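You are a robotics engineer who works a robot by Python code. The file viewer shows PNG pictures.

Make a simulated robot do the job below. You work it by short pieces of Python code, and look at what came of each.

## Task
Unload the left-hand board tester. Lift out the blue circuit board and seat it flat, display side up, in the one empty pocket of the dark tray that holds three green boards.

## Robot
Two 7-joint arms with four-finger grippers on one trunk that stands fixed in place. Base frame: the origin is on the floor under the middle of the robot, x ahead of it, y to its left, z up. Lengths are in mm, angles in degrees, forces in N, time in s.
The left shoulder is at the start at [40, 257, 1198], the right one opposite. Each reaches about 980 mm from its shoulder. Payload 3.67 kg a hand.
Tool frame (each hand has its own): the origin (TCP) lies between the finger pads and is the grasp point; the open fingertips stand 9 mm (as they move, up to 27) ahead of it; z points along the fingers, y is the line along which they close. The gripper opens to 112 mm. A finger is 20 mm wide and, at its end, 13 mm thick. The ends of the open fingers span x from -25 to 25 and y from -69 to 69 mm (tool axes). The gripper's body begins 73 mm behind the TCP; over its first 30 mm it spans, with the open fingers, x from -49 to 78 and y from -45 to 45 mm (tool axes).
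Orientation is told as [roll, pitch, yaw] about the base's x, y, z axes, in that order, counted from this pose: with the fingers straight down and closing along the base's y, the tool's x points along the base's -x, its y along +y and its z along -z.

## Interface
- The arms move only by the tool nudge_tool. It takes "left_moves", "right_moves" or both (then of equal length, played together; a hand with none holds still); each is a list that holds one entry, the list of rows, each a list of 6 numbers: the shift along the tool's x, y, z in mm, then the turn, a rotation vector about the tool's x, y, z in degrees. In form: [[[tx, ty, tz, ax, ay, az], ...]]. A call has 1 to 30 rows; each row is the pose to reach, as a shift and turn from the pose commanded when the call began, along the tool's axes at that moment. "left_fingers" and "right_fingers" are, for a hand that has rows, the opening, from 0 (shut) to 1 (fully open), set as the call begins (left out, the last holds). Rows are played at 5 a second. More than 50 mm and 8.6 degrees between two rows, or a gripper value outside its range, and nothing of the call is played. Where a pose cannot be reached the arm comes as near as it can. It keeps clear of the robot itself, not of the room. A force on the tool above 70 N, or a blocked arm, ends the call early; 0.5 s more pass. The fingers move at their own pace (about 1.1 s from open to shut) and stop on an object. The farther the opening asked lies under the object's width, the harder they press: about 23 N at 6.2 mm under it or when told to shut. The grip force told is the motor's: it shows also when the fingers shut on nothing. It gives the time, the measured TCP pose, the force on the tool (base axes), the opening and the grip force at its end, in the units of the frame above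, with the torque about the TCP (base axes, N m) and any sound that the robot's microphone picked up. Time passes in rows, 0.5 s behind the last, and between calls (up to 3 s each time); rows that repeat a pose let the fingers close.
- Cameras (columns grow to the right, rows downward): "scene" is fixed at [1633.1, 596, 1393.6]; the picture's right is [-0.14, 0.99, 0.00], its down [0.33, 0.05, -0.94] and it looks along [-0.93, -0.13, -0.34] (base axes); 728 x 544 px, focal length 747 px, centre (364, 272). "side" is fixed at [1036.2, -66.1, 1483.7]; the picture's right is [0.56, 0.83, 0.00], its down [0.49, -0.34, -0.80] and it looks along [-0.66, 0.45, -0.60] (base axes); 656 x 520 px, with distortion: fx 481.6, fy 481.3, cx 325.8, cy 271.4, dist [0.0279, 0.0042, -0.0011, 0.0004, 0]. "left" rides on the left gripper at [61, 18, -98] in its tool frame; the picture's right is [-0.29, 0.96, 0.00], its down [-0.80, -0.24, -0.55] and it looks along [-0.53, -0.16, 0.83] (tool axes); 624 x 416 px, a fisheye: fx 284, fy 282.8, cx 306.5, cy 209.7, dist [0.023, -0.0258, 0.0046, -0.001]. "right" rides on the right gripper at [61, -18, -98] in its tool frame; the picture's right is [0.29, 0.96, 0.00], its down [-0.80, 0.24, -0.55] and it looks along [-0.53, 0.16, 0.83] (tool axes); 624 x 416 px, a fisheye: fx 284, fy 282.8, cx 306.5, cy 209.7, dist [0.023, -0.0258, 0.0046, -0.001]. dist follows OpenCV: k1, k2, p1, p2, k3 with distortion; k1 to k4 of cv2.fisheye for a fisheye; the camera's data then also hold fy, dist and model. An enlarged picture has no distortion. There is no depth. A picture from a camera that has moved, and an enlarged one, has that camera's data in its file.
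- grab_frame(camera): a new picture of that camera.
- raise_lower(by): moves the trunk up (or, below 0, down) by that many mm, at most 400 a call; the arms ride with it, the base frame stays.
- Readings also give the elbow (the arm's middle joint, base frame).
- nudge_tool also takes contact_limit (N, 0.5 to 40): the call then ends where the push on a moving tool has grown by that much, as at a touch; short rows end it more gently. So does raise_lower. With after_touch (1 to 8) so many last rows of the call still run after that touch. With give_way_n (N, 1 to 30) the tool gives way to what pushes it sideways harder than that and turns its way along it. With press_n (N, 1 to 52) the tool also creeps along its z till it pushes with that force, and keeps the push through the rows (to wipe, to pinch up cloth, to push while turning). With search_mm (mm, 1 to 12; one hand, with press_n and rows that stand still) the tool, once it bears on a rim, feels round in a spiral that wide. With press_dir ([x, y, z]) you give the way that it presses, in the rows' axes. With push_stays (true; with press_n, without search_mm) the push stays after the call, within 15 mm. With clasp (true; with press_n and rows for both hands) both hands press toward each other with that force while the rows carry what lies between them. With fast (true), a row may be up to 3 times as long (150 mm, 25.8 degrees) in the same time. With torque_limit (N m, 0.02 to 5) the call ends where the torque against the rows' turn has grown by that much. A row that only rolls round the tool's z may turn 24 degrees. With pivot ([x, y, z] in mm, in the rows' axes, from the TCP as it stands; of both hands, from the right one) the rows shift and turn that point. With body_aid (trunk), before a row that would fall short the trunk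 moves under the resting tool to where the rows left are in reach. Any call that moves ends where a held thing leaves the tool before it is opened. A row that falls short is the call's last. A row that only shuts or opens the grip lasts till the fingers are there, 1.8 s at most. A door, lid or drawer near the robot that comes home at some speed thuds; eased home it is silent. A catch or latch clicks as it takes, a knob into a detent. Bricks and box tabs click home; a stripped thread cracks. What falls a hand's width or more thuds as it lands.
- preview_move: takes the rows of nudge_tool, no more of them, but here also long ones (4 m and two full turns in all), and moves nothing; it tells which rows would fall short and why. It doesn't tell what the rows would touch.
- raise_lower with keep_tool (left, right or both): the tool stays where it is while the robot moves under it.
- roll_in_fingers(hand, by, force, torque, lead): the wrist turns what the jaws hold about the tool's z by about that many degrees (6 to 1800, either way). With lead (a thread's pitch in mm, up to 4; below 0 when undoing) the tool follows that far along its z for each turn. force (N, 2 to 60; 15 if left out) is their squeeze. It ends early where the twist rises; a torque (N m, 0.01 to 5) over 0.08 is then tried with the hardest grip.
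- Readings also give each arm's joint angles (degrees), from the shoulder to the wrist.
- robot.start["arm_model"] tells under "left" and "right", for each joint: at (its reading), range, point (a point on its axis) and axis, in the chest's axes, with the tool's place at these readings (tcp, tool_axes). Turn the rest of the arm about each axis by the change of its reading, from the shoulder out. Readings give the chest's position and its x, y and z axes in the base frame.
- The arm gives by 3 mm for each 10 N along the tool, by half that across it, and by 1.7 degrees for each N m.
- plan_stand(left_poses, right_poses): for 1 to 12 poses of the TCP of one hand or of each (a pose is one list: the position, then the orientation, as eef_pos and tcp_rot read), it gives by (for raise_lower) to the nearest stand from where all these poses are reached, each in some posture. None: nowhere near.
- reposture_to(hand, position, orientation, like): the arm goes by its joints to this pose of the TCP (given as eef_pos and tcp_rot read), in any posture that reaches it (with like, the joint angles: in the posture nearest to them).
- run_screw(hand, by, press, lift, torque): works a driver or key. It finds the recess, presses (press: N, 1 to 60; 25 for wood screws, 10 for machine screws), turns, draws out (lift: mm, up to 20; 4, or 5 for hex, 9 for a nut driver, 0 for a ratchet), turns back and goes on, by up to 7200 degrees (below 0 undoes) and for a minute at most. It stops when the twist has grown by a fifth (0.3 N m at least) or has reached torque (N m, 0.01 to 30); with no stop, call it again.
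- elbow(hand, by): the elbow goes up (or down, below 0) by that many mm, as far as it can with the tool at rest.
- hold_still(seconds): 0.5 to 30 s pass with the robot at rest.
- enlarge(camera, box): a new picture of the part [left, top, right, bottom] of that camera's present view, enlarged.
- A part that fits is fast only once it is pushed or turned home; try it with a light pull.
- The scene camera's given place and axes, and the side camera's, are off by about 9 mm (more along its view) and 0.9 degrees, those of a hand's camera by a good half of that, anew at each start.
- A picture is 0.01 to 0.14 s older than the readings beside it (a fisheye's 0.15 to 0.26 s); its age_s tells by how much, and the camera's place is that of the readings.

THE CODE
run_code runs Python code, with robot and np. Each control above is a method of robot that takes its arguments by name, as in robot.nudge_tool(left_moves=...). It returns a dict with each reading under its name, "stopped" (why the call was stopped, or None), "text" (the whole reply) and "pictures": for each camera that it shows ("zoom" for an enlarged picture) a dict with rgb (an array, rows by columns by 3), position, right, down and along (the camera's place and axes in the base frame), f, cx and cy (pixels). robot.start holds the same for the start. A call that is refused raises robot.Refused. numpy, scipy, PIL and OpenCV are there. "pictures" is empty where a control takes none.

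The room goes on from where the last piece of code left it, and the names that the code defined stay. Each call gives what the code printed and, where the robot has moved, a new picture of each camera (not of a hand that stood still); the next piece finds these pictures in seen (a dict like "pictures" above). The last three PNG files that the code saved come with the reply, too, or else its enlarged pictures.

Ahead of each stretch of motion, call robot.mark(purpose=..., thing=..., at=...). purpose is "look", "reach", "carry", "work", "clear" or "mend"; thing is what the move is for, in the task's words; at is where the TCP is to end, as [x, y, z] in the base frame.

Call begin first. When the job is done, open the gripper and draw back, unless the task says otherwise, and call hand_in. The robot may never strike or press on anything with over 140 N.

Request:
begin()

```text
The code runs in /workdir/runs/start0.
t: 0.0
left_eef_pos: [473.9, 549.2, 1218.1]
left_tcp_rot: [0.0, 0.1, 0.0]
left_wrist_force: [0.4, -0.5, -0.1]
left_torque: [-0.03, 0.01, 0.01]
left_grip_width: 112.2
left_gripper_force: 0.1
left_joint angles: [-4.3, 113.0, 19.2, 91.3, 113.8, -102.6, 8.8]
left_elbow: [78.0, 575.7, 1344.5]
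right_eef_pos: [503.9, 66.9, 1132.0]
right_tcp_rot: [-0.1, 0.1, 0.1]
right_wrist_force: [-0.2, -0.6, 0.0]
right_torque: [0.01, 0.0, 0.01]
right_grip_width: 112.4
right_gripper_force: 0.0
right_joint angles: [94.5, 12.4, -73.7, 89.3, -85.8, 107.2, -102.0]
right_elbow: [387.6, -303.0, 1236.3]
trunk travel left (down, up): [-319.0, 194.0]
chest position: [5.1, 2.9, 1197.0]
chest axes: [[1.0, 0.0004, -0.0042], [-0.0004, 1.0, -0.0023], [0.0042, 0.0023, 1.0]]
at 0 s; pictures: scene, right, left, side
```

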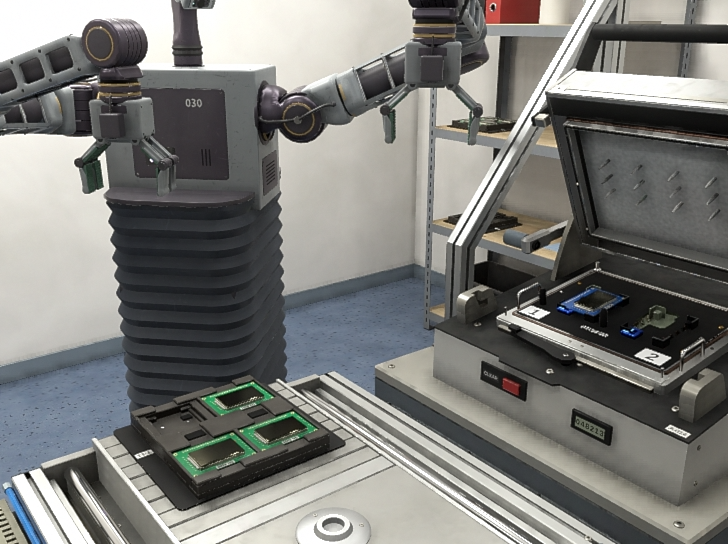

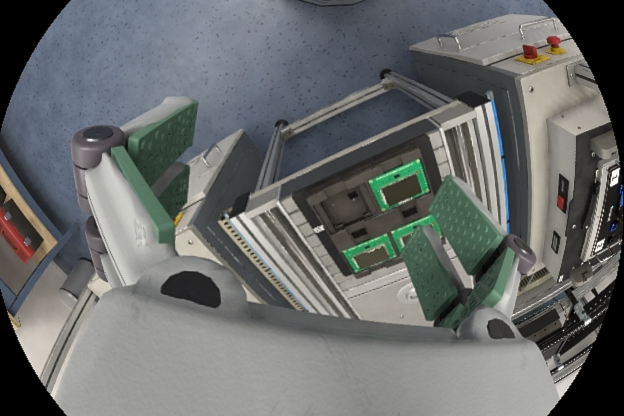

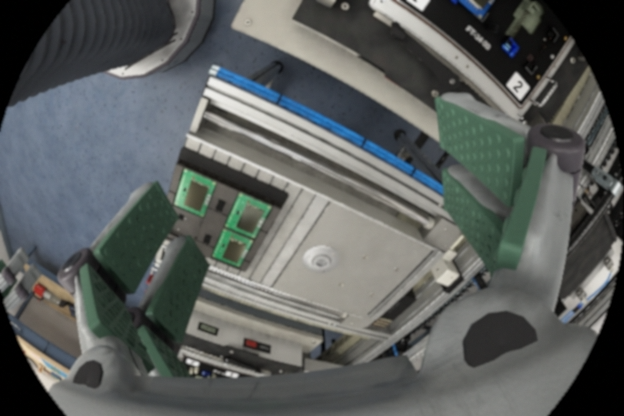

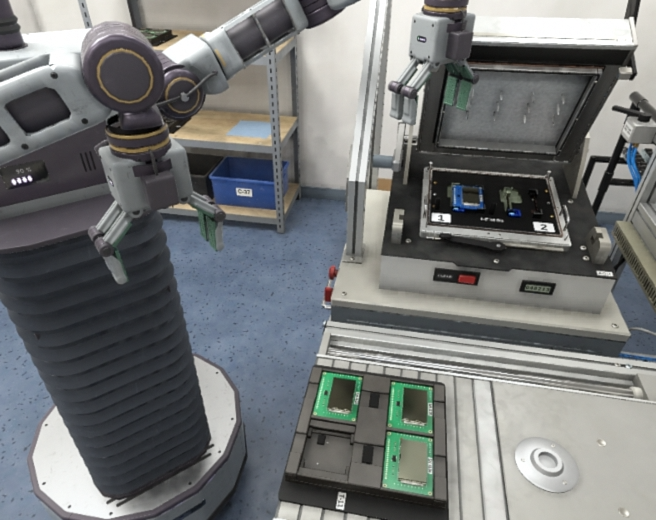

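```python
from PIL import Image
import cv2
print(robot.start.keys())
for k,v in robot.start['pictures'].items():
    print(k,{a:b for a,b in v.items() if a!='rgb'})
print(robot.start['arm_model'])
Z={}
def enl(cam,box,name):
    r=robot.enlarge(camera=cam,box=box)
    p=r['pictures']['zoom']; Z[name]=p
    Image.fromarray(p['rgb']).save(name+'.png')
    print(name,p['rgb'].shape,{a:b for a,b in p.items() if a!='rgb'})
    return p
enl('scene',[530,260,690,380],'sc_b');
enl('side',[425,160,545,250],'si_b');
enl('side',[280,355,460,515],'si_t');
```

```text
dict_keys(['stopped', 'text', 't', 'left_eef_pos', 'left_tcp_rot', 'left_wrist_force', 'left_torque', 'left_grip_width', 'left_gripper_force', 'left_joint angles', 'left_elbow', 'right_eef_pos', 'right_tcp_rot', 'right_wrist_force', 'right_torque', 'right_grip_width', 'right_gripper_force', 'right_joint angles', 'right_elbow', 'trunk travel left (down, up)', 'chest position', 'chest axes', 'pictures', 'arm_model'])
scene {'position': array([1633.1,  596. , 1393.6]), 'right': array([-0.1365,  0.9906,  0.    ]), 'down': array([ 0.3319,  0.0457, -0.9422]), 'along': array([-0.9334, -0.1286, -0.335 ]), 'f': 747.3, 'cx': 364.0, 'cy': 272.0, 'age_s': 0.024}
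right {'position': array([ 443.8,   48.4, 1229.6]), 'right': array([-2.883e-01,  9.576e-01, -9.000e-04]), 'down': array([0.7975, 0.2406, 0.5532]), 'along': array([ 0.53  ,  0.1587, -0.833 ]), 'f': 284.0, 'cx': 306.5, 'cy': 209.7, 'fy': 282.8, 'dist': array([ 0.023 , -0.0258,  0.0046, -0.001 ]), 'model': 'fisheye', 'age_s': 0.213}
left {'position': array([ 412.7,  566.5, 1316.9]), 'right': array([ 2.881e-01,  9.576e-01, -7.000e-04]), 'down': array([ 0.7974, -0.2395,  0.5538]), 'along': array([ 0.5302, -0.1601, -0.8326]), 'f': 284.0, 'cx': 306.5, 'cy': 209.7, 'fy': 282.8, 'dist': array([ 0.023 , -0.0258,  0.0046, -0.001 ]), 'model': 'fisheye', 'age_s': 0.168}
side {'position': array([1036.2,  -66.1, 1483.7]), 'right': array([0.5637, 0.826 , 0.    ]), 'down': array([ 0.4934, -0.3367, -0.802 ]), 'along': array([-0.6625,  0.4521, -0.5973]), 'f': 481.6, 'cx': 325.8, 'cy': 271.4, 'fy': 481.3, 'dist': array([ 0.0279,  0.0042, -0.0011,  0.0004,  0.    ]), 'model': 'radial', 'age_s': 0.033}
{'left': {'at': [-4.34, 113.03, 19.2, 91.34, 113.8, -102.61, 8.81], 'range': [[-66.0, 170.0], [-23.0, 147.0], [-147.0, 147.0], [2.0, 144.0], [-164.0, 164.0], [-115.0, 115.0], [-172.0, 172.0]], 'point': [[35.0, 178.3, 1.5], [35.0, 253.7, 1.7], [37.9, 350.7, 43.0], [75.9, 572.7, 147.1], [200.6, 583.1, 188.7], [462.2, 542.2, 249.8], [462.6, 542.4, 194.8]], 'axis': [[0.0, -1.0, -0.0023], [0.9974, 0.0002, -0.0714], [-0.0279, -0.9194, -0.3923], [0.266, 0.3715, -0.8895], [-0.9627, 0.1506, -0.2249], [-0.1535, -0.9881, -0.0048], [-0.0075, -0.0037, 1.0]], 'slides': [False, False, False, False, False, False, False], 'tcp': [463.8, 543.0, 28.4], 'tool_axes': [[-1.0, 0.0004, -0.0075], [0.0004, 1.0, 0.0037], [0.0075, 0.0037, -1.0]]}, 'right': {'at': [94.53, 12.45, -73.66, 89.26, -85.77, 107.22, -101.95], 'range':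 [[-66.0, 170.0], [-23.0, 147.0], [-147.0, 147.0], [2.0, 144.0], [-164.0, 164.0], [-115.0, 115.0], [-172.0, 172.0]], 'point': [[35.0, -183.9, 0.6], [35.0, -259.3, 0.5], [137.6, -282.1, 9.0], [382.9, -304.9, 38.5], [439.2, -192.9, 79.5], [492.3, 60.7, 161.2], [492.7, 60.9, 106.2]], 'axis': [[0.0, -1.0, -0.0023], [0.0831, 0.0023, -0.9965], [0.9731, -0.2157, 0.0807], [-0.1402, -0.277, 0.9506], [0.1952, 0.9335, 0.3008], [-0.9784, 0.2067, -0.0065], [0.0074, 0.0036, -1.0]], 'slides': [False, False, False, False, False, False, False], 'tcp': [493.9, 61.5, -60.3], 'tool_axes': [[-1.0, -0.0004, -0.0074], [-0.0004, 1.0, 0.0036], [0.0074, 0.0036, -1.0]]}}
sc_b (544, 728, 3) {'position': array([1633.1,  596. , 1393.6]), 'right': array([-0.1365,  0.9906,  0.    ]), 'down': array([ 0.3319,  0.0457, -0.9422]), 'along': array([-0.9334, -0.1286, -0.335 ]), 'f': 3387.8, 'cx': -751.2, 'cy': 54.4, 'age_s': 0.024}
si_b (521, 656, 3) {'position': array([1036.2,  -66.1, 1483.7]), 'right': array([0.5637, 0.826 , 0.    ]), 'down': array([ 0.4934, -0.3367, -0.802 ]), 'along': array([-0.6625,  0.4521, -0.5973]), 'f': 2655.4, 'cx': -544.9, 'cy': 624.7, 'age_s': 0.033}
si_t (521, 656, 3) {'position': array([1036.2,  -66.1, 1483.7]), 'right': array([0.5637, 0.826 , 0.    ]), 'down': array([ 0.4934, -0.3367, -0.802 ]), 'along': array([-0.6625,  0.4521, -0.5973]), 'f': 1579.1, 'cx': 183.6, 'cy': -273.8, 'age_s': 0.033}
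at 0 s; pictures: sc_b.png, si_b.png, si_t.png
```

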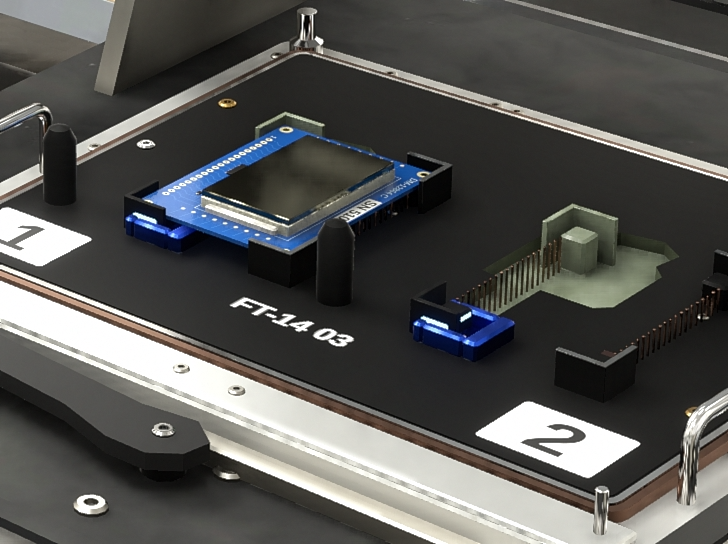

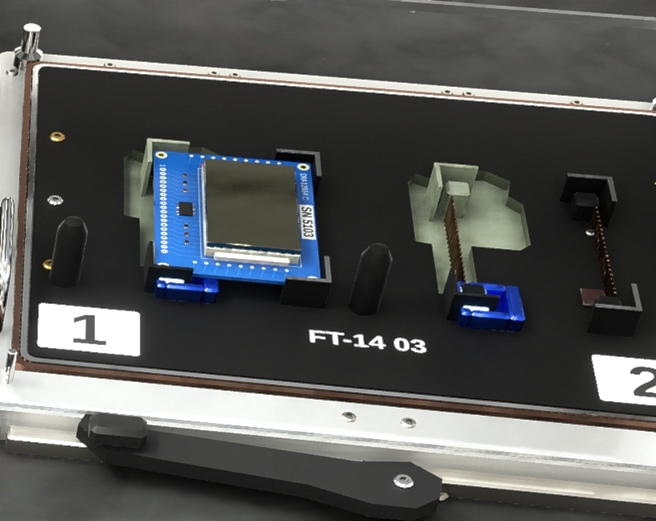

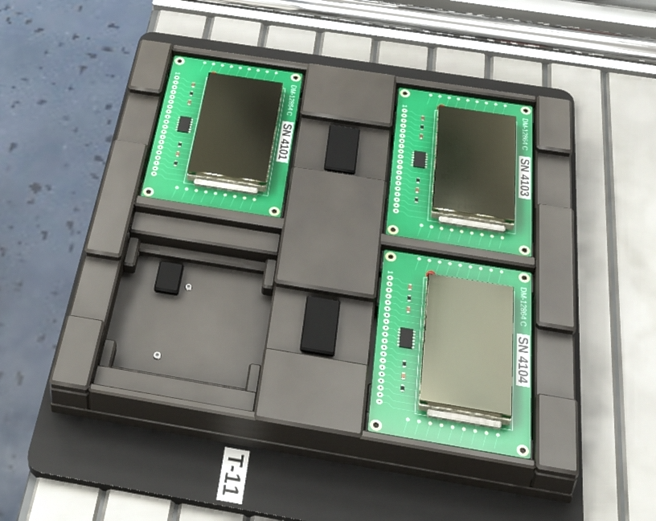

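```python
enl('scene',[110,360,350,520],'sc_t');
enl('scene',[120,390,240,470],'sc_p');
enl('right',[290,150,450,290],'r_t');
```

```text
sc_t (544, 728, 3) {'position': array([1633.1,  596. , 1393.6]), 'right': array([-0.1365,  0.9906,  0.    ]), 'down': array([ 0.3319,  0.0457, -0.9422]), 'along': array([-0.9334, -0.1286, -0.335 ]), 'f': 2266.9, 'cx': 770.5, 'cy': -237.6, 'age_s': 0.024}
sc_p (544, 728, 3) {'position': array([1633.1,  596. , 1393.6]), 'right': array([-0.1365,  0.9906,  0.    ]), 'down': array([ 0.3319,  0.0457, -0.9422]), 'along': array([-0.9334, -0.1286, -0.335 ]), 'f': 4533.7, 'cx': 1480.3, 'cy': -686.5, 'age_s': 0.024}
r_t (624, 624, 3) {'position': array([ 443.8,   48.4, 1229.6]), 'right': array([-2.883e-01,  9.576e-01, -9.000e-04]), 'down': array([0.7975, 0.2406, 0.5532]), 'along': array([ 0.53  ,  0.1587, -0.833 ]), 'f': 996.2, 'cx': 59.2, 'cy': 269.6, 'age_s': 0.213}
at 0 s; pictures: sc_t.png, sc_p.png, r_t.png
```

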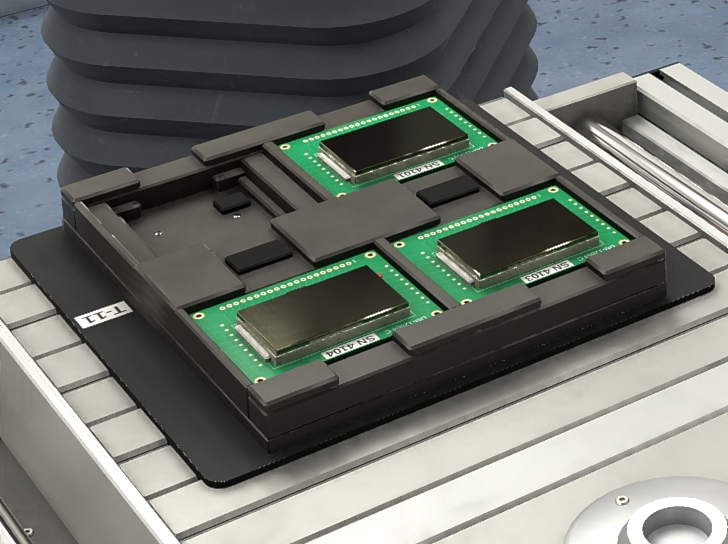

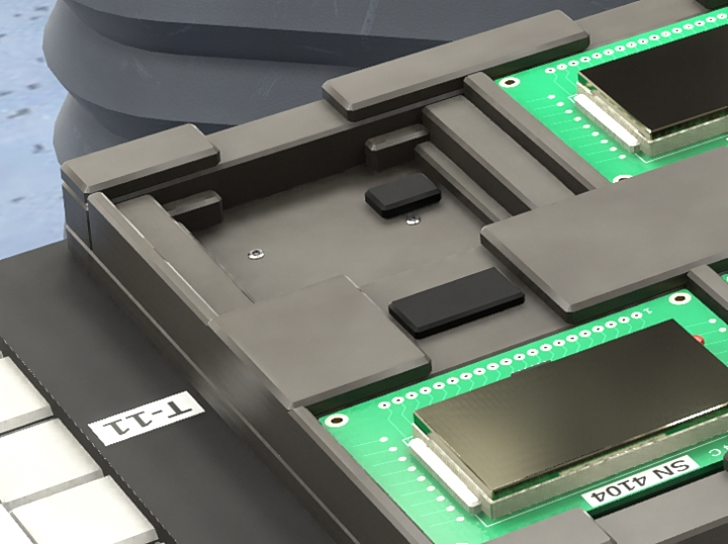

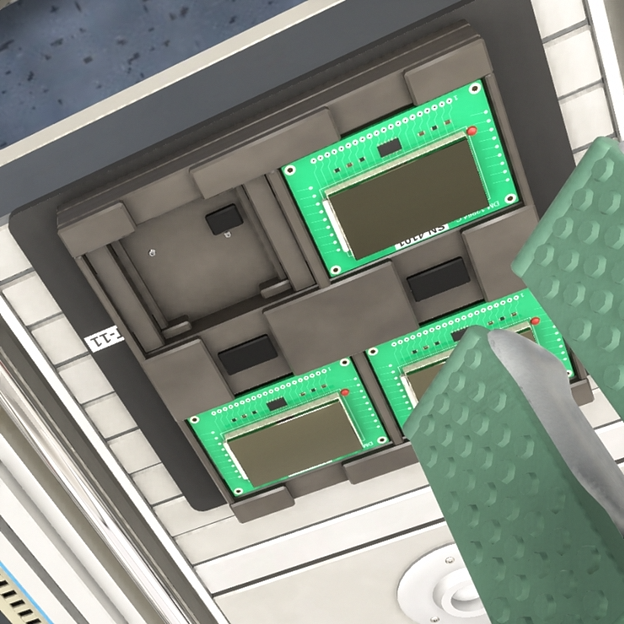

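```python
enl('scene',[545,270,645,340],'sc_b2');
enl('side',[435,170,505,225],'si_b2');
enl('side',[285,410,385,500],'si_p');
```

```text
sc_b2 (544, 728, 3) {'position': array([1633.1,  596. , 1393.6]), 'right': array([-0.1365,  0.9906,  0.    ]), 'down': array([ 0.3319,  0.0457, -0.9422]), 'along': array([-0.9334, -0.1286, -0.335 ]), 'f': 5440.4, 'cx': -1317.7, 'cy': 31.8, 'age_s': 0.024}
si_b2 (521, 656, 3) {'position': array([1036.2,  -66.1, 1483.7]), 'right': array([0.5637, 0.826 , 0.    ]), 'down': array([ 0.4934, -0.3367, -0.802 ]), 'along': array([-0.6625,  0.4521, -0.5973]), 'f': 4544.0, 'cx': -1027.2, 'cy': 954.7, 'age_s': 0.033}
si_p (521, 656, 3) {'position': array([1036.2,  -66.1, 1483.7]), 'right': array([0.5637, 0.826 , 0.    ]), 'down': array([ 0.4934, -0.3367, -0.802 ]), 'along': array([-0.6625,  0.4521, -0.5973]), 'f': 2812.9, 'cx': 274.4, 'cy': -808.9, 'age_s': 0.033}
at 0 s; pictures: sc_b2.png, si_b2.png, si_p.png
```

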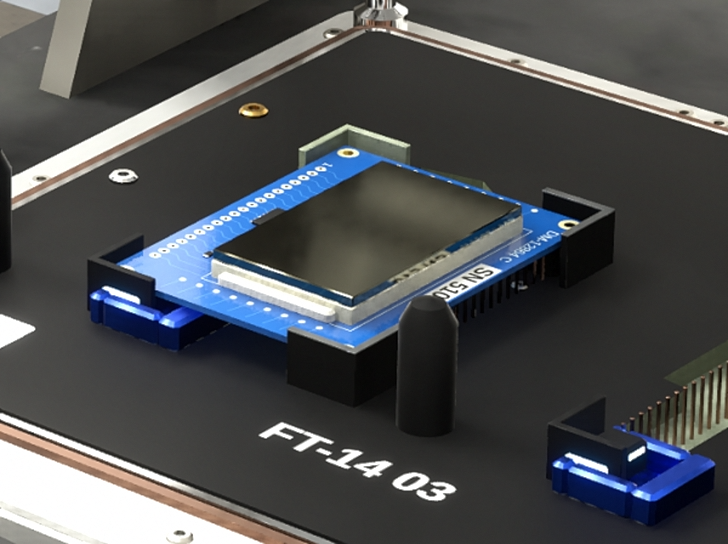

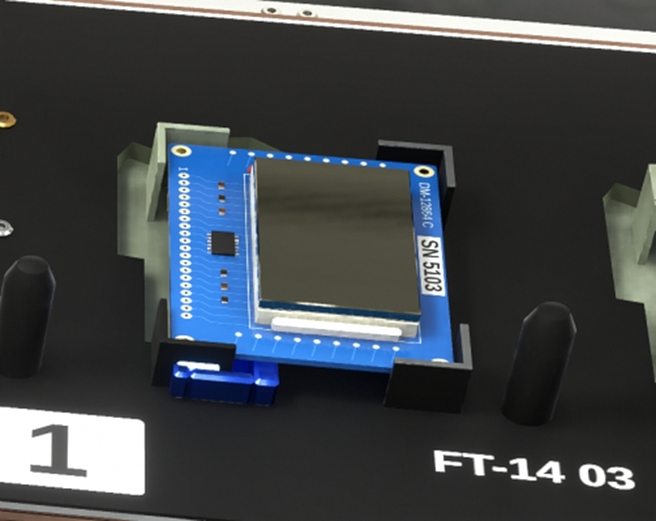

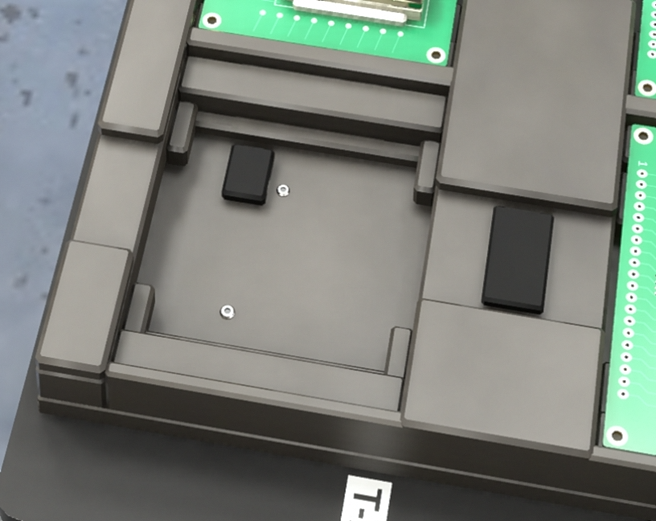

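```python
np.set_printoptions(precision=1,suppress=True)
def ray(p,u,v):
    d=p['along']+p['right']*(u-p['cx'])/p['f']+p['down']*(v-p['cy'])/p.get('fy',p['f'])
    return np.array(p['position'],float),d/np.linalg.norm(d)
def tri(*obs):
    A=np.zeros((3,3));b=np.zeros(3);R=[]
    for n,u,v in obs:
        o,d=ray(Z[n],u,v);M=np.eye(3)-np.outer(d,d);A+=M;b+=M@o;R.append((o,M))
    x=np.linalg.solve(A,b)
    return x,[round(float(np.linalg.norm(M@(x-o))),1) for o,M in R]
def onz(n,u,v,z):
    o,d=ray(Z[n],u,v);return o+d*(z-o[2])/d[2]
def proj(n,X):
    p=Z[n];d=np.array(X)-p['position'];return np.array([p['cx']+p['f']*(d@p['right'])/(d@p['along']),p['cy']+p['f']*(d@p['down'])/(d@p['along'])])
print('blue')
print(tri(('sc_b2',348,153),('si_b2',181,151)))
print(tri(('sc_b2',568,225),('si_b2',424,171)))
print(tri(('sc_b2',126,268),('si_b2',184,340)))
print('disp',tri(('sc_b2',383,162),('si_b2',256,157)),tri(('sc_b2',522,206),('si_b2',411,170)),tri(('sc_b2',353,296),('si_b2',420,313)),tri(('sc_b2',211,251),('si_b2',260,299)))
print('post',tri(('sc_b2',428,300),('si_b2',554,309)))
print('4101')
for a,b,c in [((179,61),(432,100),(475,89)),((149,191),(285,146),(290,170)),((275,211),(340,194),(335,269)),((390,257),(371,255),(345,362)),((376,425),(198,315),(194,419)),((523,450),(260,380),(238,491)),((393,230),(399,244),(373,351))]:
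    print(tri(('si_t',*a),('sc_t',*b),('r_t',*c)),tri(('si_t',*a),('sc_t',*b)),tri(('si_t',*a),('r_t',*c)))
enl('left',[420,0,580,110],'l_b');
enl('left',[150,140,300,290],'l_t');
```

```text
blue
(array([291.1, 842.1, 908.5]), [8.6, 8.6])
(array([336.9, 887.8, 908.9]), [8.2, 8.2])
(array([352.8, 781.2, 897.7]), [8.0, 8.0])
disp (array([312.7, 846.9, 914.4]), [8.5, 8.5]) (array([341.9, 875.3, 915.1]), [8.1, 8.1]) (array([387.7, 829.2, 906.9]), [7.7, 7.7]) (array([359.5, 800.1, 906.4]), [8.5, 8.5])
post (array([419. , 840.2, 919.1]), [7.5, 7.5])
4101
(array([558.5, 266.4, 814.2]), [9.6, 11.4, 9.9]) (array([548. , 262.5, 803.6]), [7.7, 7.7]) (array([556.9, 262.7, 829.5]), [5.6, 5.6])
(array([620.1, 205.3, 813.8]), [9.0, 10.6, 9.3]) (array([611.7, 200.7, 804.9]), [7.4, 7.4]) (array([617. , 204.2, 826.2]), [5.6, 5.6])
(array([664.8, 249.9, 814.2]), [7.7, 10.4, 8.6]) (array([658.7, 246.1, 806.7]), [7.2, 7.2]) (array([661.2, 248.8, 824.8]), [4.7, 4.7])
(array([717. , 281.3, 813.4]), [7.7, 9.8, 8.5]) (array([710.7, 278. , 805.1]), [6.5, 6.5]) (array([712.9, 279.3, 823.9]), [4.7, 4.7])
(array([779. , 219.7, 813.3]), [7.1, 9.3, 8.0]) (array([774.5, 215.7, 806.8]), [6.4, 6.4]) (array([774.4, 219.7, 821.6]), [4.7, 4.7])
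(array([823.9, 265.1, 813.4]), [6.5, 9.0, 7.4]) (array([820.1, 261.8, 807.2]), [6.2, 6.2]) (array([819.1, 264.6, 821.3]), [4.0, 4.0])
(array([706. , 292. , 813.7]), [7.4, 9.9, 8.3]) (array([700.1, 288.9, 805.9]), [6.6, 6.6]) (array([702.1, 290.1, 824.1]), [4.5, 4.5])
l_b (624, 624, 3) {'position': array([ 412.7,  566.5, 1316.9]), 'right': array([ 0.3,  1. , -0. ]), 'down': array([ 0.8, -0.2,  0.6]), 'along': array([ 0.5, -0.2, -0.8]), 'f': 355.3, 'cx': -138.0, 'cy': 761.7, 'age_s': 0.168}
l_t (624, 624, 3) {'position': array([ 412.7,  566.5, 1316.9]), 'right': array([ 0.3,  1. , -0. ]), 'down': array([ 0.8, -0.2,  0.6]), 'along': array([ 0.5, -0.2, -0.8]), 'f': 1027.7, 'cx': 647.4, 'cy': 288.5, 'age_s': 0.168}
at 0 s; pictures: l_b.png, l_t.png
```

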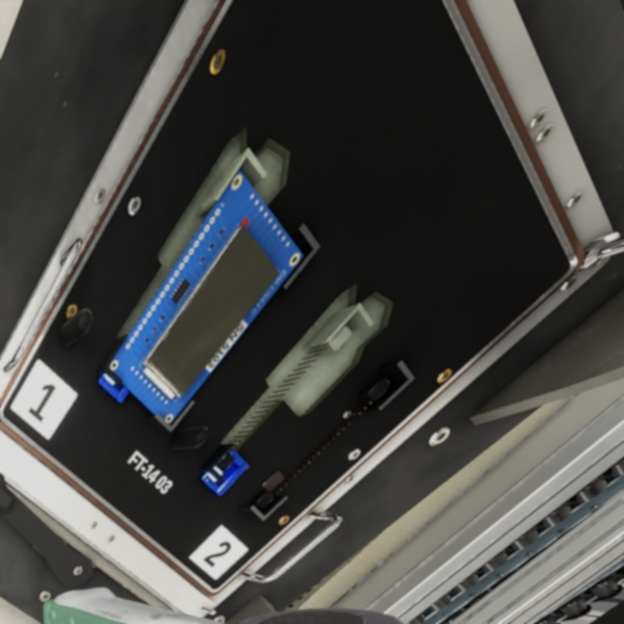

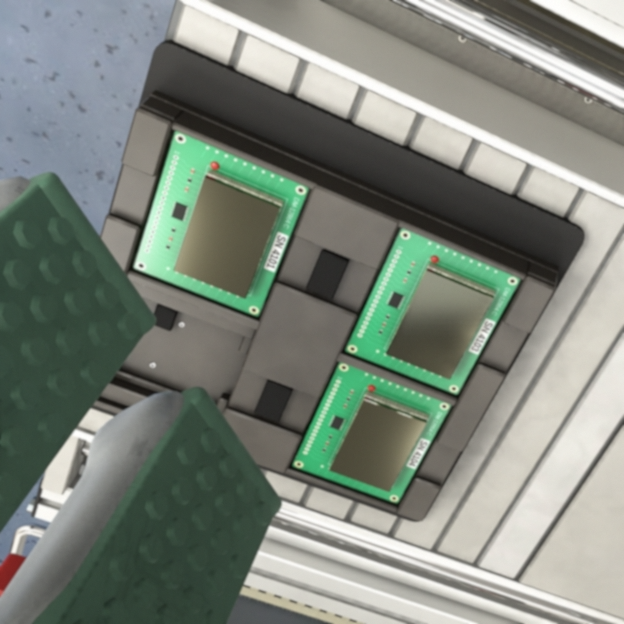

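```python
np.set_printoptions(precision=2,suppress=True)
enl('scene',[360,20,510,160],'sc_gl');
enl('side',[370,10,500,140],'si_gl');
enl('side',[70,140,240,300],'si_gr');
```

```text
sc_gl (544, 728, 3) {'position': array([1633.1,  596. , 1393.6]), 'right': array([-0.14,  0.99,  0.  ]), 'down': array([ 0.33,  0.05, -0.94]), 'along': array([-0.93, -0.13, -0.34]), 'f': 2903.8, 'cx': 88.1, 'cy': 979.2, 'age_s': 0.024}
si_gl (521, 656, 3) {'position': array([1036.2,  -66.1, 1483.7]), 'right': array([0.56, 0.83, 0.  ]), 'down': array([ 0.49, -0.34, -0.8 ]), 'along': array([-0.66,  0.45, -0.6 ]), 'f': 1954.7, 'cx': -111.9, 'cy': 1050.5, 'age_s': 0.033}
si_gr (521, 656, 3) {'position': array([1036.2,  -66.1, 1483.7]), 'right': array([0.56, 0.83, 0.  ]), 'down': array([ 0.49, -0.34, -0.8 ]), 'along': array([-0.66,  0.45, -0.6 ]), 'f': 1571.7, 'cx': 881.9, 'cy': 427.4, 'age_s': 0.033}
at 0 s; pictures: sc_gl.png, si_gl.png, si_gr.png
```

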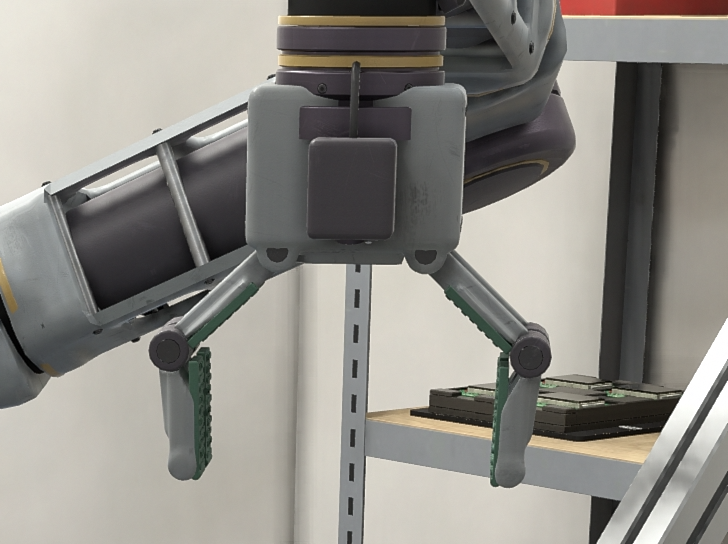

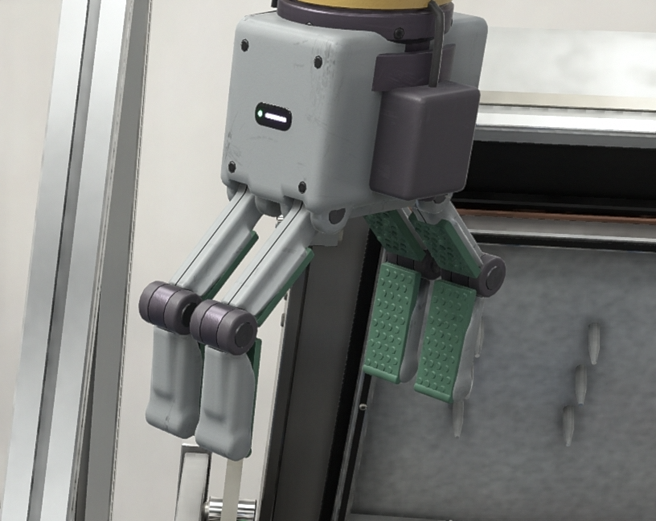

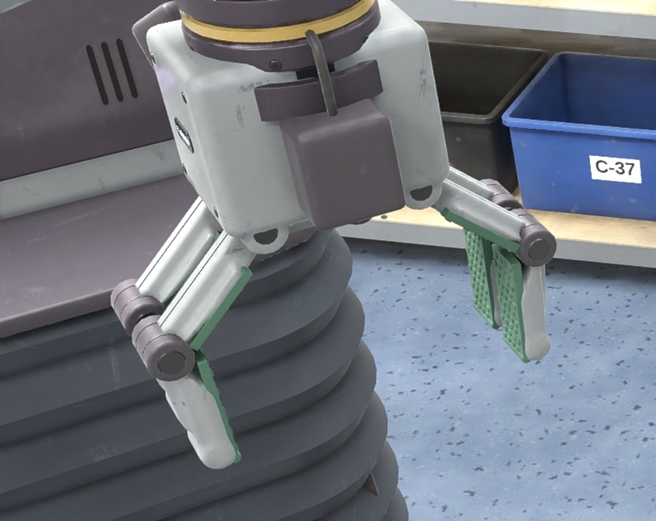

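```python
enl('scene',[55,85,205,210],'sc_gr');
enl('scene',[420,20,728,420],'sc_T');
enl('side',[340,0,656,330],'si_T');
```

```text
sc_gr (544, 728, 3) {'position': array([1633.1,  596. , 1393.6]), 'right': array([-0.14,  0.99,  0.  ]), 'down': array([ 0.33,  0.05, -0.94]), 'along': array([-0.93, -0.13, -0.34]), 'f': 3252.3, 'cx': 1382.4, 'cy': 813.8, 'age_s': 0.024}
sc_T (544, 728, 3) {'position': array([1633.1,  596. , 1393.6]), 'right': array([-0.14,  0.99,  0.  ]), 'down': array([ 0.33,  0.05, -0.94]), 'along': array([-0.93, -0.13, -0.34]), 'f': 1016.3, 'cx': 233.0, 'cy': 342.7, 'age_s': 0.024}
si_T (521, 656, 3) {'position': array([1036.2,  -66.1, 1483.7]), 'right': array([0.56, 0.83, 0.  ]), 'down': array([ 0.49, -0.34, -0.8 ]), 'along': array([-0.66,  0.45, -0.6 ]), 'f': 766.5, 'cx': 117.1, 'cy': 427.5, 'age_s': 0.033}
at 0 s; pictures: sc_gr.png, sc_T.png, si_T.png
```

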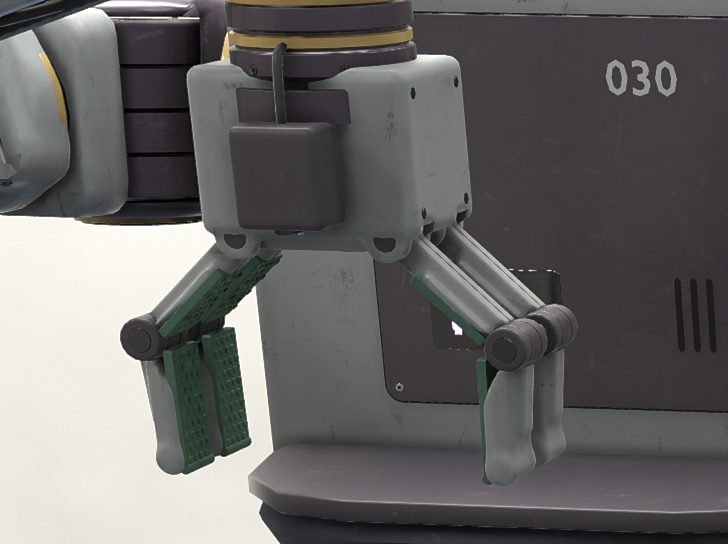

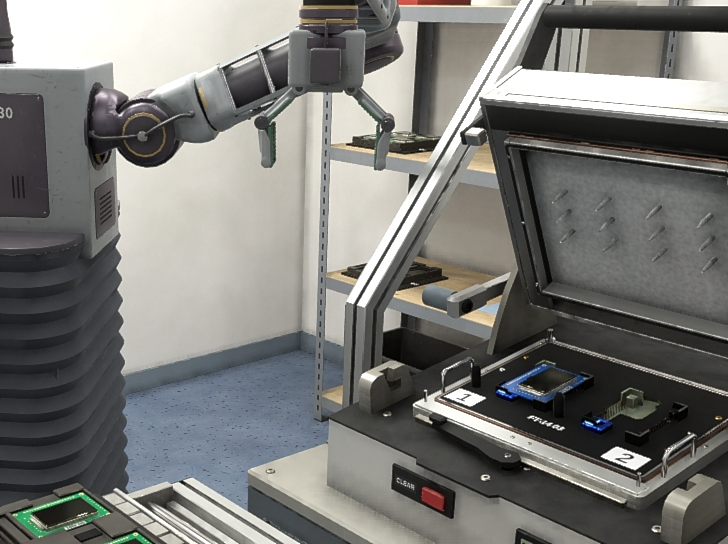

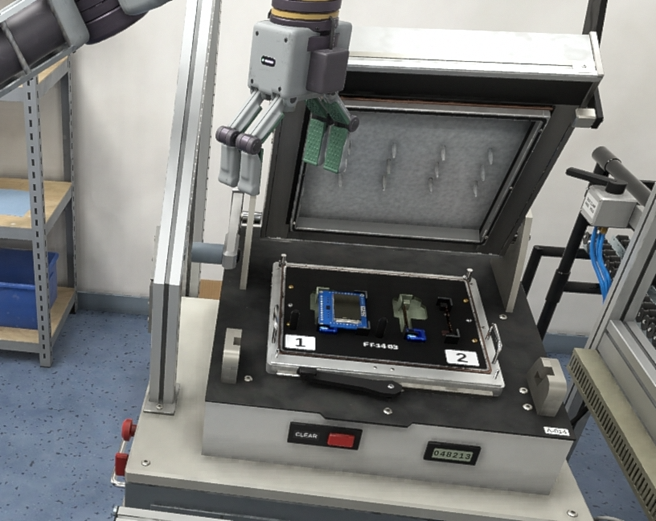

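```python
from scipy.optimize import least_squares
from scipy.spatial.transform import Rotation as Rot
from scipy import ndimage as ndi
CAM={'sc':'scene','si':'side','l':'left','r':'right'}
def camof(n): return CAM[n.split('_')[0]]
def hole(n,u,v,r=10):
    im=Z[n]['rgb'].astype(float);u0,v0=int(round(u)),int(round(v))
    P=im[v0-r:v0+r+1,u0-r:u0+r+1,0]
    th=(np.percentile(P,25)+P.max())/2
    m=ndi.binary_fill_holes(ndi.binary_closing(P>th))
    L,k=ndi.label(m);l=L[r,r]
    if l==0: return (u,v)
    c=ndi.center_of_mass(L==l)
    o=(u0-r+c[1],v0-r+c[0])
    return o if np.hypot(o[0]-u,o[1]-v)<2.5 else (u,v)
OBS={}
def add(name,ref=False,**kw):
    for n,(u,v) in kw.items():
        OBS.setdefault(name,{})[n]=hole(n,u,v,12) if ref else (u,v)
add('bTL',True,sc_b2=(348,153),si_b2=(181,151),l_b=(237,182))
add('bTR',True,sc_b2=(568,225),si_b2=(424,171),l_b=(294,259))
add('bBL',False,sc_b2=(126,269),si_b2=(184,341),l_b=(115,365))
add('bBR',False,si_b2=(440,364),l_b=(169,419))
add('g1TL',True,si_t=(179,61),sc_t=(432,100),r_t=(475,89),l_t=(181,139))
add('g1TR',True,si_t=(296,77),r_t=(510,198),l_t=(301,190))
add('g1BL',True,si_t=(149,191),sc_t=(285,146),r_t=(290,170),l_t=(141,266))
add('g1BR',True,si_t=(275,211),r_t=(335,269),l_t=(254,310))
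add('g4TL',True,si_t=(390,257),sc_t=(371,255),r_t=(345,362),l_t=(344,367))
add('g4TR',True,si_t=(524,278),r_t=(381,439),l_t=(445,406))
add('g4BL',True,si_t=(376,425),sc_t=(198,315),r_t=(194,419),l_t=(299,464))
add('g4BR',True,si_t=(523,450),sc_t=(260,380),r_t=(238,491),l_t=(394,498))
add('g3TL',True,si_t=(404,93),sc_t=(553,189),l_t=(405,235))
add('g3TR',True,si_t=(527,110),sc_t=(623,242),l_t=(512,281))
add('g3BL',True,si_t=(393,230),sc_t=(399,244),r_t=(373,351),l_t=(353,349))
add('g3BR',True,si_t=(525,249),l_t=(454,388))
add('gold',False,sc_b2=(253,110),si_b=(57,136),l_b=(218,62))
add('silver',False,sc_b2=(122,176),si_b=(55,200),l_b=(135,205))
add('s1',False,sc_p=(413,220),si_p=(283,190),r_t=(227,234),l_t=(182,325))
add('s2',False,sc_p=(255,254),si_p=(227,311),r_t=(152,252),l_t=(153,365))
add('kn1',False,sc_gl=(167,350),si_gl=(241,337))
add('kn2',False,sc_gl=(531,357),si_gl=(493,277))
add('kn3',False,sc_gr=(139,339),si_gr=(171,361))
add('kn4',False,sc_gr=(504,350),si_gr=(539,248))
KNOWN={}
def Rtool(rpy): return Rot.from_euler('xyz',rpy,degrees=True).as_matrix()@np.diag([-1,1,-1.])
S=robot.start
def tp(h,v): return np.array(S[h+'_eef_pos'])+Rtool(S[h+'_tcp_rot'])@np.array(v,float)
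KNOWN['L1']=tp('left',[25,56,9]);add('L1',si_gl=(363,372))
KNOWN['L2']=tp('left',[-25,56,9]);add('L2',si_gl=(450,402),sc_gl=(495,486))
KNOWN['L3']=tp('left',[-25,-56,9]);add('L3',sc_gl=(198,479))
KNOWN['R1']=tp('right',[-25,-56,9]);add('R1',sc_gr=(187,473),si_gr=(240,461))
KNOWN['R2']=tp('right',[25,-56,9]);add('R2',sc_gr=(250,445))
KNOWN['R3']=tp('right',[-25,56,9]);add('R3',sc_gr=(486,484),si_gr=(524,361))
ERR={c:np.zeros(6) for c in CAM.values()}
def cam(n,E=None):
    p=Z[n];e=(E or ERR)[camof(n)]
    R=np.array([p['right'],p['down'],p['along']]).T
    return np.array(p['position'])+R@e[:3],R@Rot.from_rotvec(np.radians(e[3:])).as_matrix(),p
def proj(n,X,E=None):
    o,R,p=cam(n,E);d=(np.array(X)-o)@R
    return np.stack([p['cx']+p['f']*d[...,0]/d[...,2],p['cy']+p['f']*d[...,1]/d[...,2]],-1)-0.5
def rayn(n,u,v):
    o,R,p=cam(n);d=R@np.array([(u+.5-p['cx'])/p['f'],(v+.5-p['cy'])/p['f'],1]);return o,d/np.linalg.norm(d)
def tri(*obs):
    A=np.zeros((3,3));b=np.zeros(3);R=[]
    for n,u,v in obs:
        o,d=rayn(n,u,v);M=np.eye(3)-np.outer(d,d);A+=M;b+=M@o;R.append((o,M))
    x=np.linalg.solve(A,b)
    return x,[round(float(np.linalg.norm(M@(x-o))),1) for o,M in R]
def onz(n,u,v,z):
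    o,d=rayn(n,u,v);return o+d*(z-o[2])/d[2]
PT={}
def ba(verbose=True):
    names=[k for k in OBS if k not in KNOWN and len(OBS[k])>1];cs=list(ERR)
    x0=np.concatenate([ERR[c] for c in cs]+[tri(*[(n,*uv) for n,uv in OBS[k].items()])[0] for k in names])
    def res(x,rep=False):
        E={c:x[6*i:6*i+6] for i,c in enumerate(cs)};r=[]
        for c in cs:
            s=1 if c in('scene','side') else .55
            r+=list(E[c]/(s*np.array([5,5,8,.55,.55,.55])))
        C={n:cam(n,E) for n in Z}
        for k in OBS:
            if k in KNOWN: X=KNOWN[k];sg=1.0
            elif k in names: j=24+3*names.index(k);X=x[j:j+3];sg=.3
            else: continue
            for n,uv in OBS[k].items():
                o,R,p=C[n];d=(X-o)@R
                e=(np.array([p['cx']+p['f']*d[0]/d[2],p['cy']+p['f']*d[1]/d[2]])-.5-uv)*d[2]/p['f']
                r+=list(e/sg)
                if rep and np.linalg.norm(e)>.7: print('  res',k,n,e)
        return np.array(r)
    s=least_squares(res,x0,loss='soft_l1',f_scale=2)
    res(s.x,True)
    cov=np.linalg.inv(s.jac.T@s.jac);sd=np.sqrt(np.diag(cov))
    for i,c in enumerate(cs): ERR[c]=s.x[6*i:6*i+6];print(c,ERR[c],sd[6*i:6*i+6])
    for i,k in enumerate(names):
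        PT[k]=s.x[24+3*i:27+3*i]
        if verbose: print(k,PT[k],sd[24+3*i:27+3*i])
ba()
for b in ['b','g1','g3','g4']:
    print(b,[round(np.linalg.norm(PT[b+a]-PT[b+c]),2) for a,c in [('TL','TR'),('BL','BR'),('TL','BL'),('TR','BR')]])
```

```text
res L2 sc_gl [-1.02 -0.07]
  res L3 sc_gl [1.82 0.15]
  res R1 si_gr [ 0.91 -0.28]
  res R3 sc_gr [-1.77 -0.34]
  res R3 si_gr [-0.18  1.1 ]
scene [1.39 1.91 4.26 0.74 0.33 0.04] [2.59 3.42 1.9  0.17 0.12 0.07]
side [ 7.21 -1.96  4.   -0.22  0.61 -0.1 ] [2.09 1.93 1.18 0.15 0.16 0.11]
left [-0.04 -0.46 12.82  0.34  0.16  0.42] [1.18 1.36 0.97 0.17 0.12 0.13]
right [-1.7   2.88 -2.29 -0.49 -0.11 -0.27] [1.58 1.8  1.25 0.21 0.18 0.15]
bTL [316.34 841.81 925.8 ] [1.96 1.3  1.25]
bTR [360.98 886.45 925.76] [1.97 1.37 1.24]
bBL [376.86 781.72 914.78] [1.79 1.15 1.14]
bBR [421.98 825.86 915.22] [1.81 1.29 1.24]
g1TL [564.88 273.07 823.11] [1.38 0.61 0.93]
g1TR [609.67 317.87 823.23] [1.36 0.66 0.99]
g1BL [626.2  211.97 823.51] [1.35 0.64 0.98]
g1BR [670.88 256.72 823.52] [1.33 0.68 1.05]
g4TL [723.09 287.13 823.61] [1.31 0.71 1.1 ]
g4TR [767.98 331.93 823.87] [1.31 0.78 1.21]
g4BL [784.38 226.01 823.99] [1.31 0.78 1.2 ]
g4BR [829.15 270.88 824.17] [1.31 0.84 1.29]
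g3TL [651.05 359.24 823.35] [1.35 0.68 1.02]
g3TR [695.99 403.87 823.57] [1.35 0.75 1.09]
g3BL [712.2  298.08 823.56] [1.31 0.71 1.09]
g3BR [757.05 342.84 823.75] [1.31 0.79 1.21]
gold [266.85 826.21 918.77] [2.01 1.3  1.33]
silver [303.01 789.89 912.04] [1.91 1.2  1.24]
s1 [674.76 202.78 810.26] [1.36 0.69 1.05]
s2 [695.81 170.36 810.39] [1.36 0.71 1.09]
kn1 [ 499.12  478.62 1257.95] [1.05 0.72 0.56]
kn2 [ 499.18  617.5  1258.26] [1.09 0.92 0.59]
kn3 [ 528.57   -2.   1172.17] [1.16 0.64 0.67]
kn4 [ 528.91  136.13 1171.95] [1.03 0.52 0.57]
b [np.float64(63.13), np.float64(63.12), np.float64(85.99), np.float64(86.63)]
g1 [np.float64(63.35), np.float64(63.23), np.float64(86.57), np.float64(86.53)]
g3 [np.float64(63.33), np.float64(63.36), np.float64(86.48), np.float64(86.33)]
g4 [np.float64(63.42), np.float64(63.39), np.float64(86.55), np.float64(86.42)]
at 0 s; pictures: none, as the robot has not moved
```

```python
enl('left',[400,70,600,280],'l_f1');
enl('left',[60,160,240,380],'l_f2');
enl('side',[410,0,656,180],'si_L');
```

```text
l_f1 (624, 624, 3) {'position': array([ 412.7,  566.5, 1316.9]), 'right': array([ 0.29,  0.96, -0.  ]), 'down': array([ 0.8 , -0.24,  0.55]), 'along': array([ 0.53, -0.16, -0.83]), 'f': 243.1, 'cx': 102.6, 'cy': 521.1, 'age_s': 0.168}
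l_f2 (624, 624, 3) {'position': array([ 412.7,  566.5, 1316.9]), 'right': array([ 0.29,  0.96, -0.  ]), 'down': array([ 0.8 , -0.24,  0.55]), 'along': array([ 0.53, -0.16, -0.83]), 'f': 497.7, 'cx': 735.0, 'cy': 119.8, 'age_s': 0.168}
si_L (521, 656, 3) {'position': array([1036.2,  -66.1, 1483.7]), 'right': array([0.56, 0.83, 0.  ]), 'down': array([ 0.49, -0.34, -0.8 ]), 'along': array([-0.66,  0.45, -0.6 ]), 'f': 1306.3, 'cx': -225.8, 'cy': 729.1, 'age_s': 0.033}
at 0 s; pictures: l_f1.png, l_f2.png, si_L.png
```

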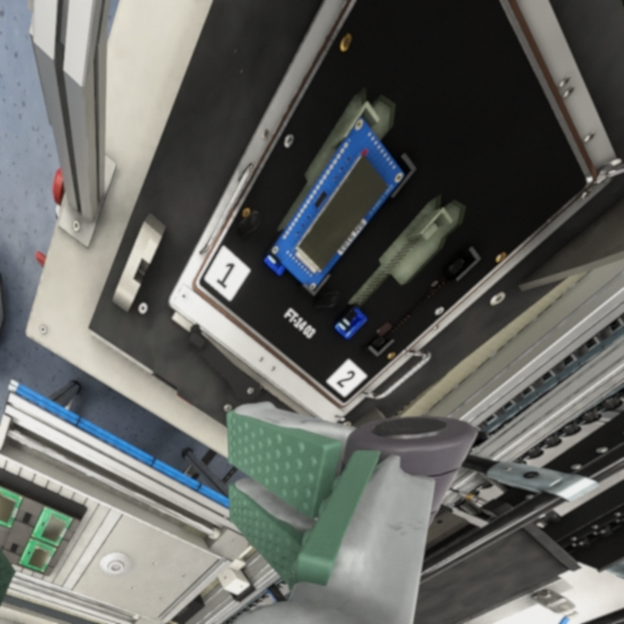

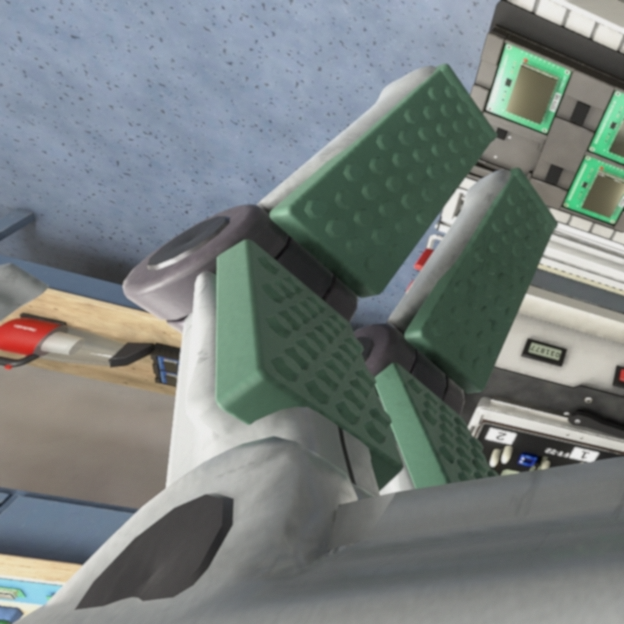

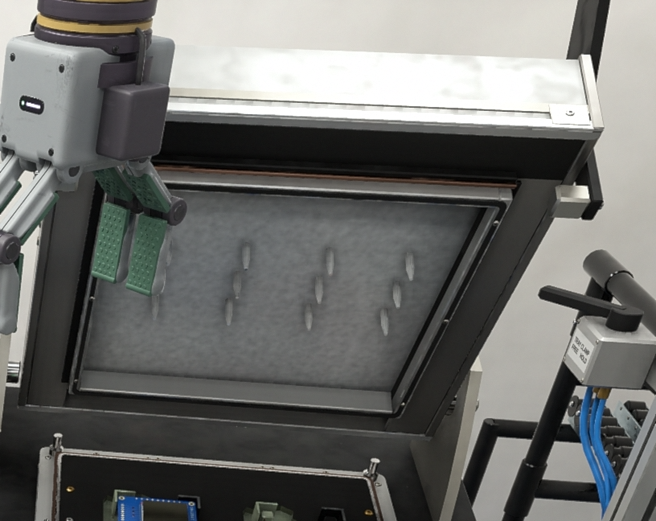

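```python
enl('scene',[520,10,728,230],'sc_L');
enl('right',[60,80,230,280],'r_f1');
enl('right',[380,160,540,340],'r_f2');
```

```text
sc_L (544, 728, 3) {'position': array([1633.1,  596. , 1393.6]), 'right': array([-0.14,  0.99,  0.  ]), 'down': array([ 0.33,  0.05, -0.94]), 'along': array([-0.93, -0.13, -0.34]), 'f': 1847.9, 'cx': -172.1, 'cy': 647.9, 'age_s': 0.024}
r_f1 (624, 624, 3) {'position': array([ 443.8,   48.4, 1229.6]), 'right': array([-0.29,  0.96, -0.  ]), 'down': array([0.8 , 0.24, 0.55]), 'along': array([ 0.53,  0.16, -0.83]), 'f': 598.1, 'cx': 789.0, 'cy': 416.6, 'age_s': 0.213}
r_f2 (624, 624, 3) {'position': array([ 443.8,   48.4, 1229.6]), 'right': array([-0.29,  0.96, -0.  ]), 'down': array([0.8 , 0.24, 0.55]), 'along': array([ 0.53,  0.16, -0.83]), 'f': 672.5, 'cx': -179.2, 'cy': 164.8, 'age_s': 0.213}
at 0 s; pictures: sc_L.png, r_f1.png, r_f2.png
```

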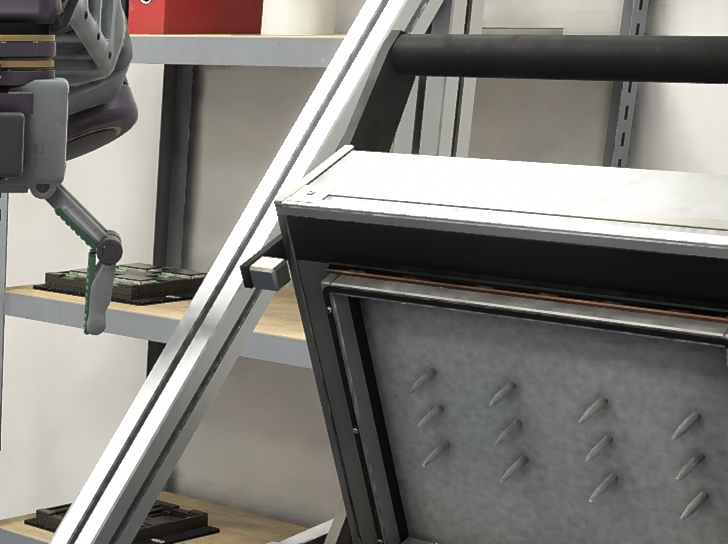

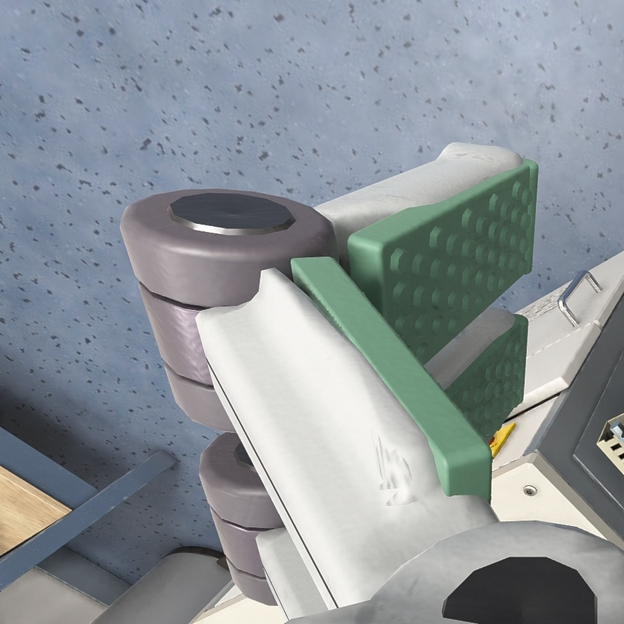

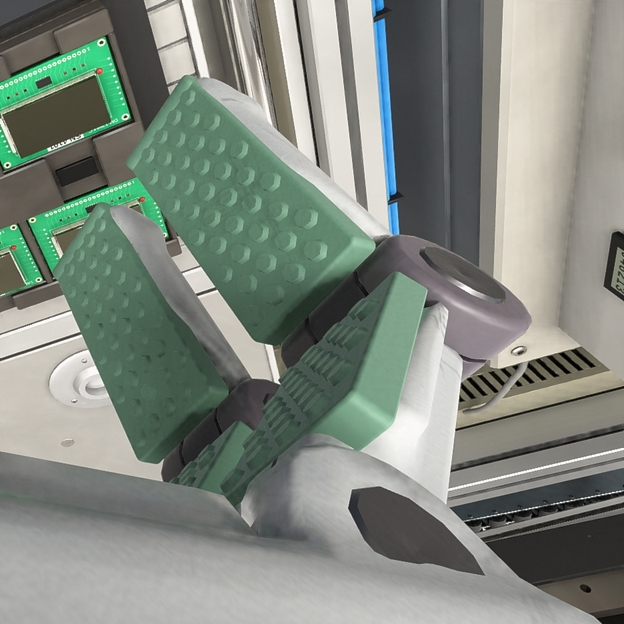

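```python
E0={c:np.zeros(6) for c in ERR}
for n,h,y in [('l_f1','left',56),('l_f2','left',-56),('r_f1','right',-56),('r_f2','right',56)]:
    for x in (25,5,-5,-25):
        X=tp(h,[x,y,9]);print(n,x,proj(n,X,E0),proj(n,X))
```

```text
l_f1 25 [214.67 425.71] [228.86 414.35]
l_f1 5 [216.47 468.78] [229.7  463.94]
l_f1 -5 [217.25 487.41] [230.06 485.03]
l_f1 -25 [218.61 520.09] [230.67 521.49]
l_f2 25 [488.24  64.57] [457.12  65.13]
l_f2 5 [530.03 129.39] [506.49 137.07]
l_f2 -5 [548.49 158.02] [528.01 168.43]
l_f2 -25 [581.4  209.07] [565.97 223.75]
r_f1 25 [517.   180.84] [534.35 162.4 ]
r_f1 5 [512.17 288.3 ] [528.03 269.26]
r_f1 -5 [510.08 334.72] [525.3  315.46]
r_f1 -25 [506.42 415.99] [520.51 396.39]
r_f2 25 [166.11  89.89] [171.39  71.06]
r_f2 5 [108.09 178.54] [113.23 159.26]
r_f2 -5 [ 82.5  217.64] [ 87.58 198.17]
r_f2 -25 [ 36.93 287.27] [ 41.87 267.5 ]
at 0 s; pictures: none, as the robot has not moved
```

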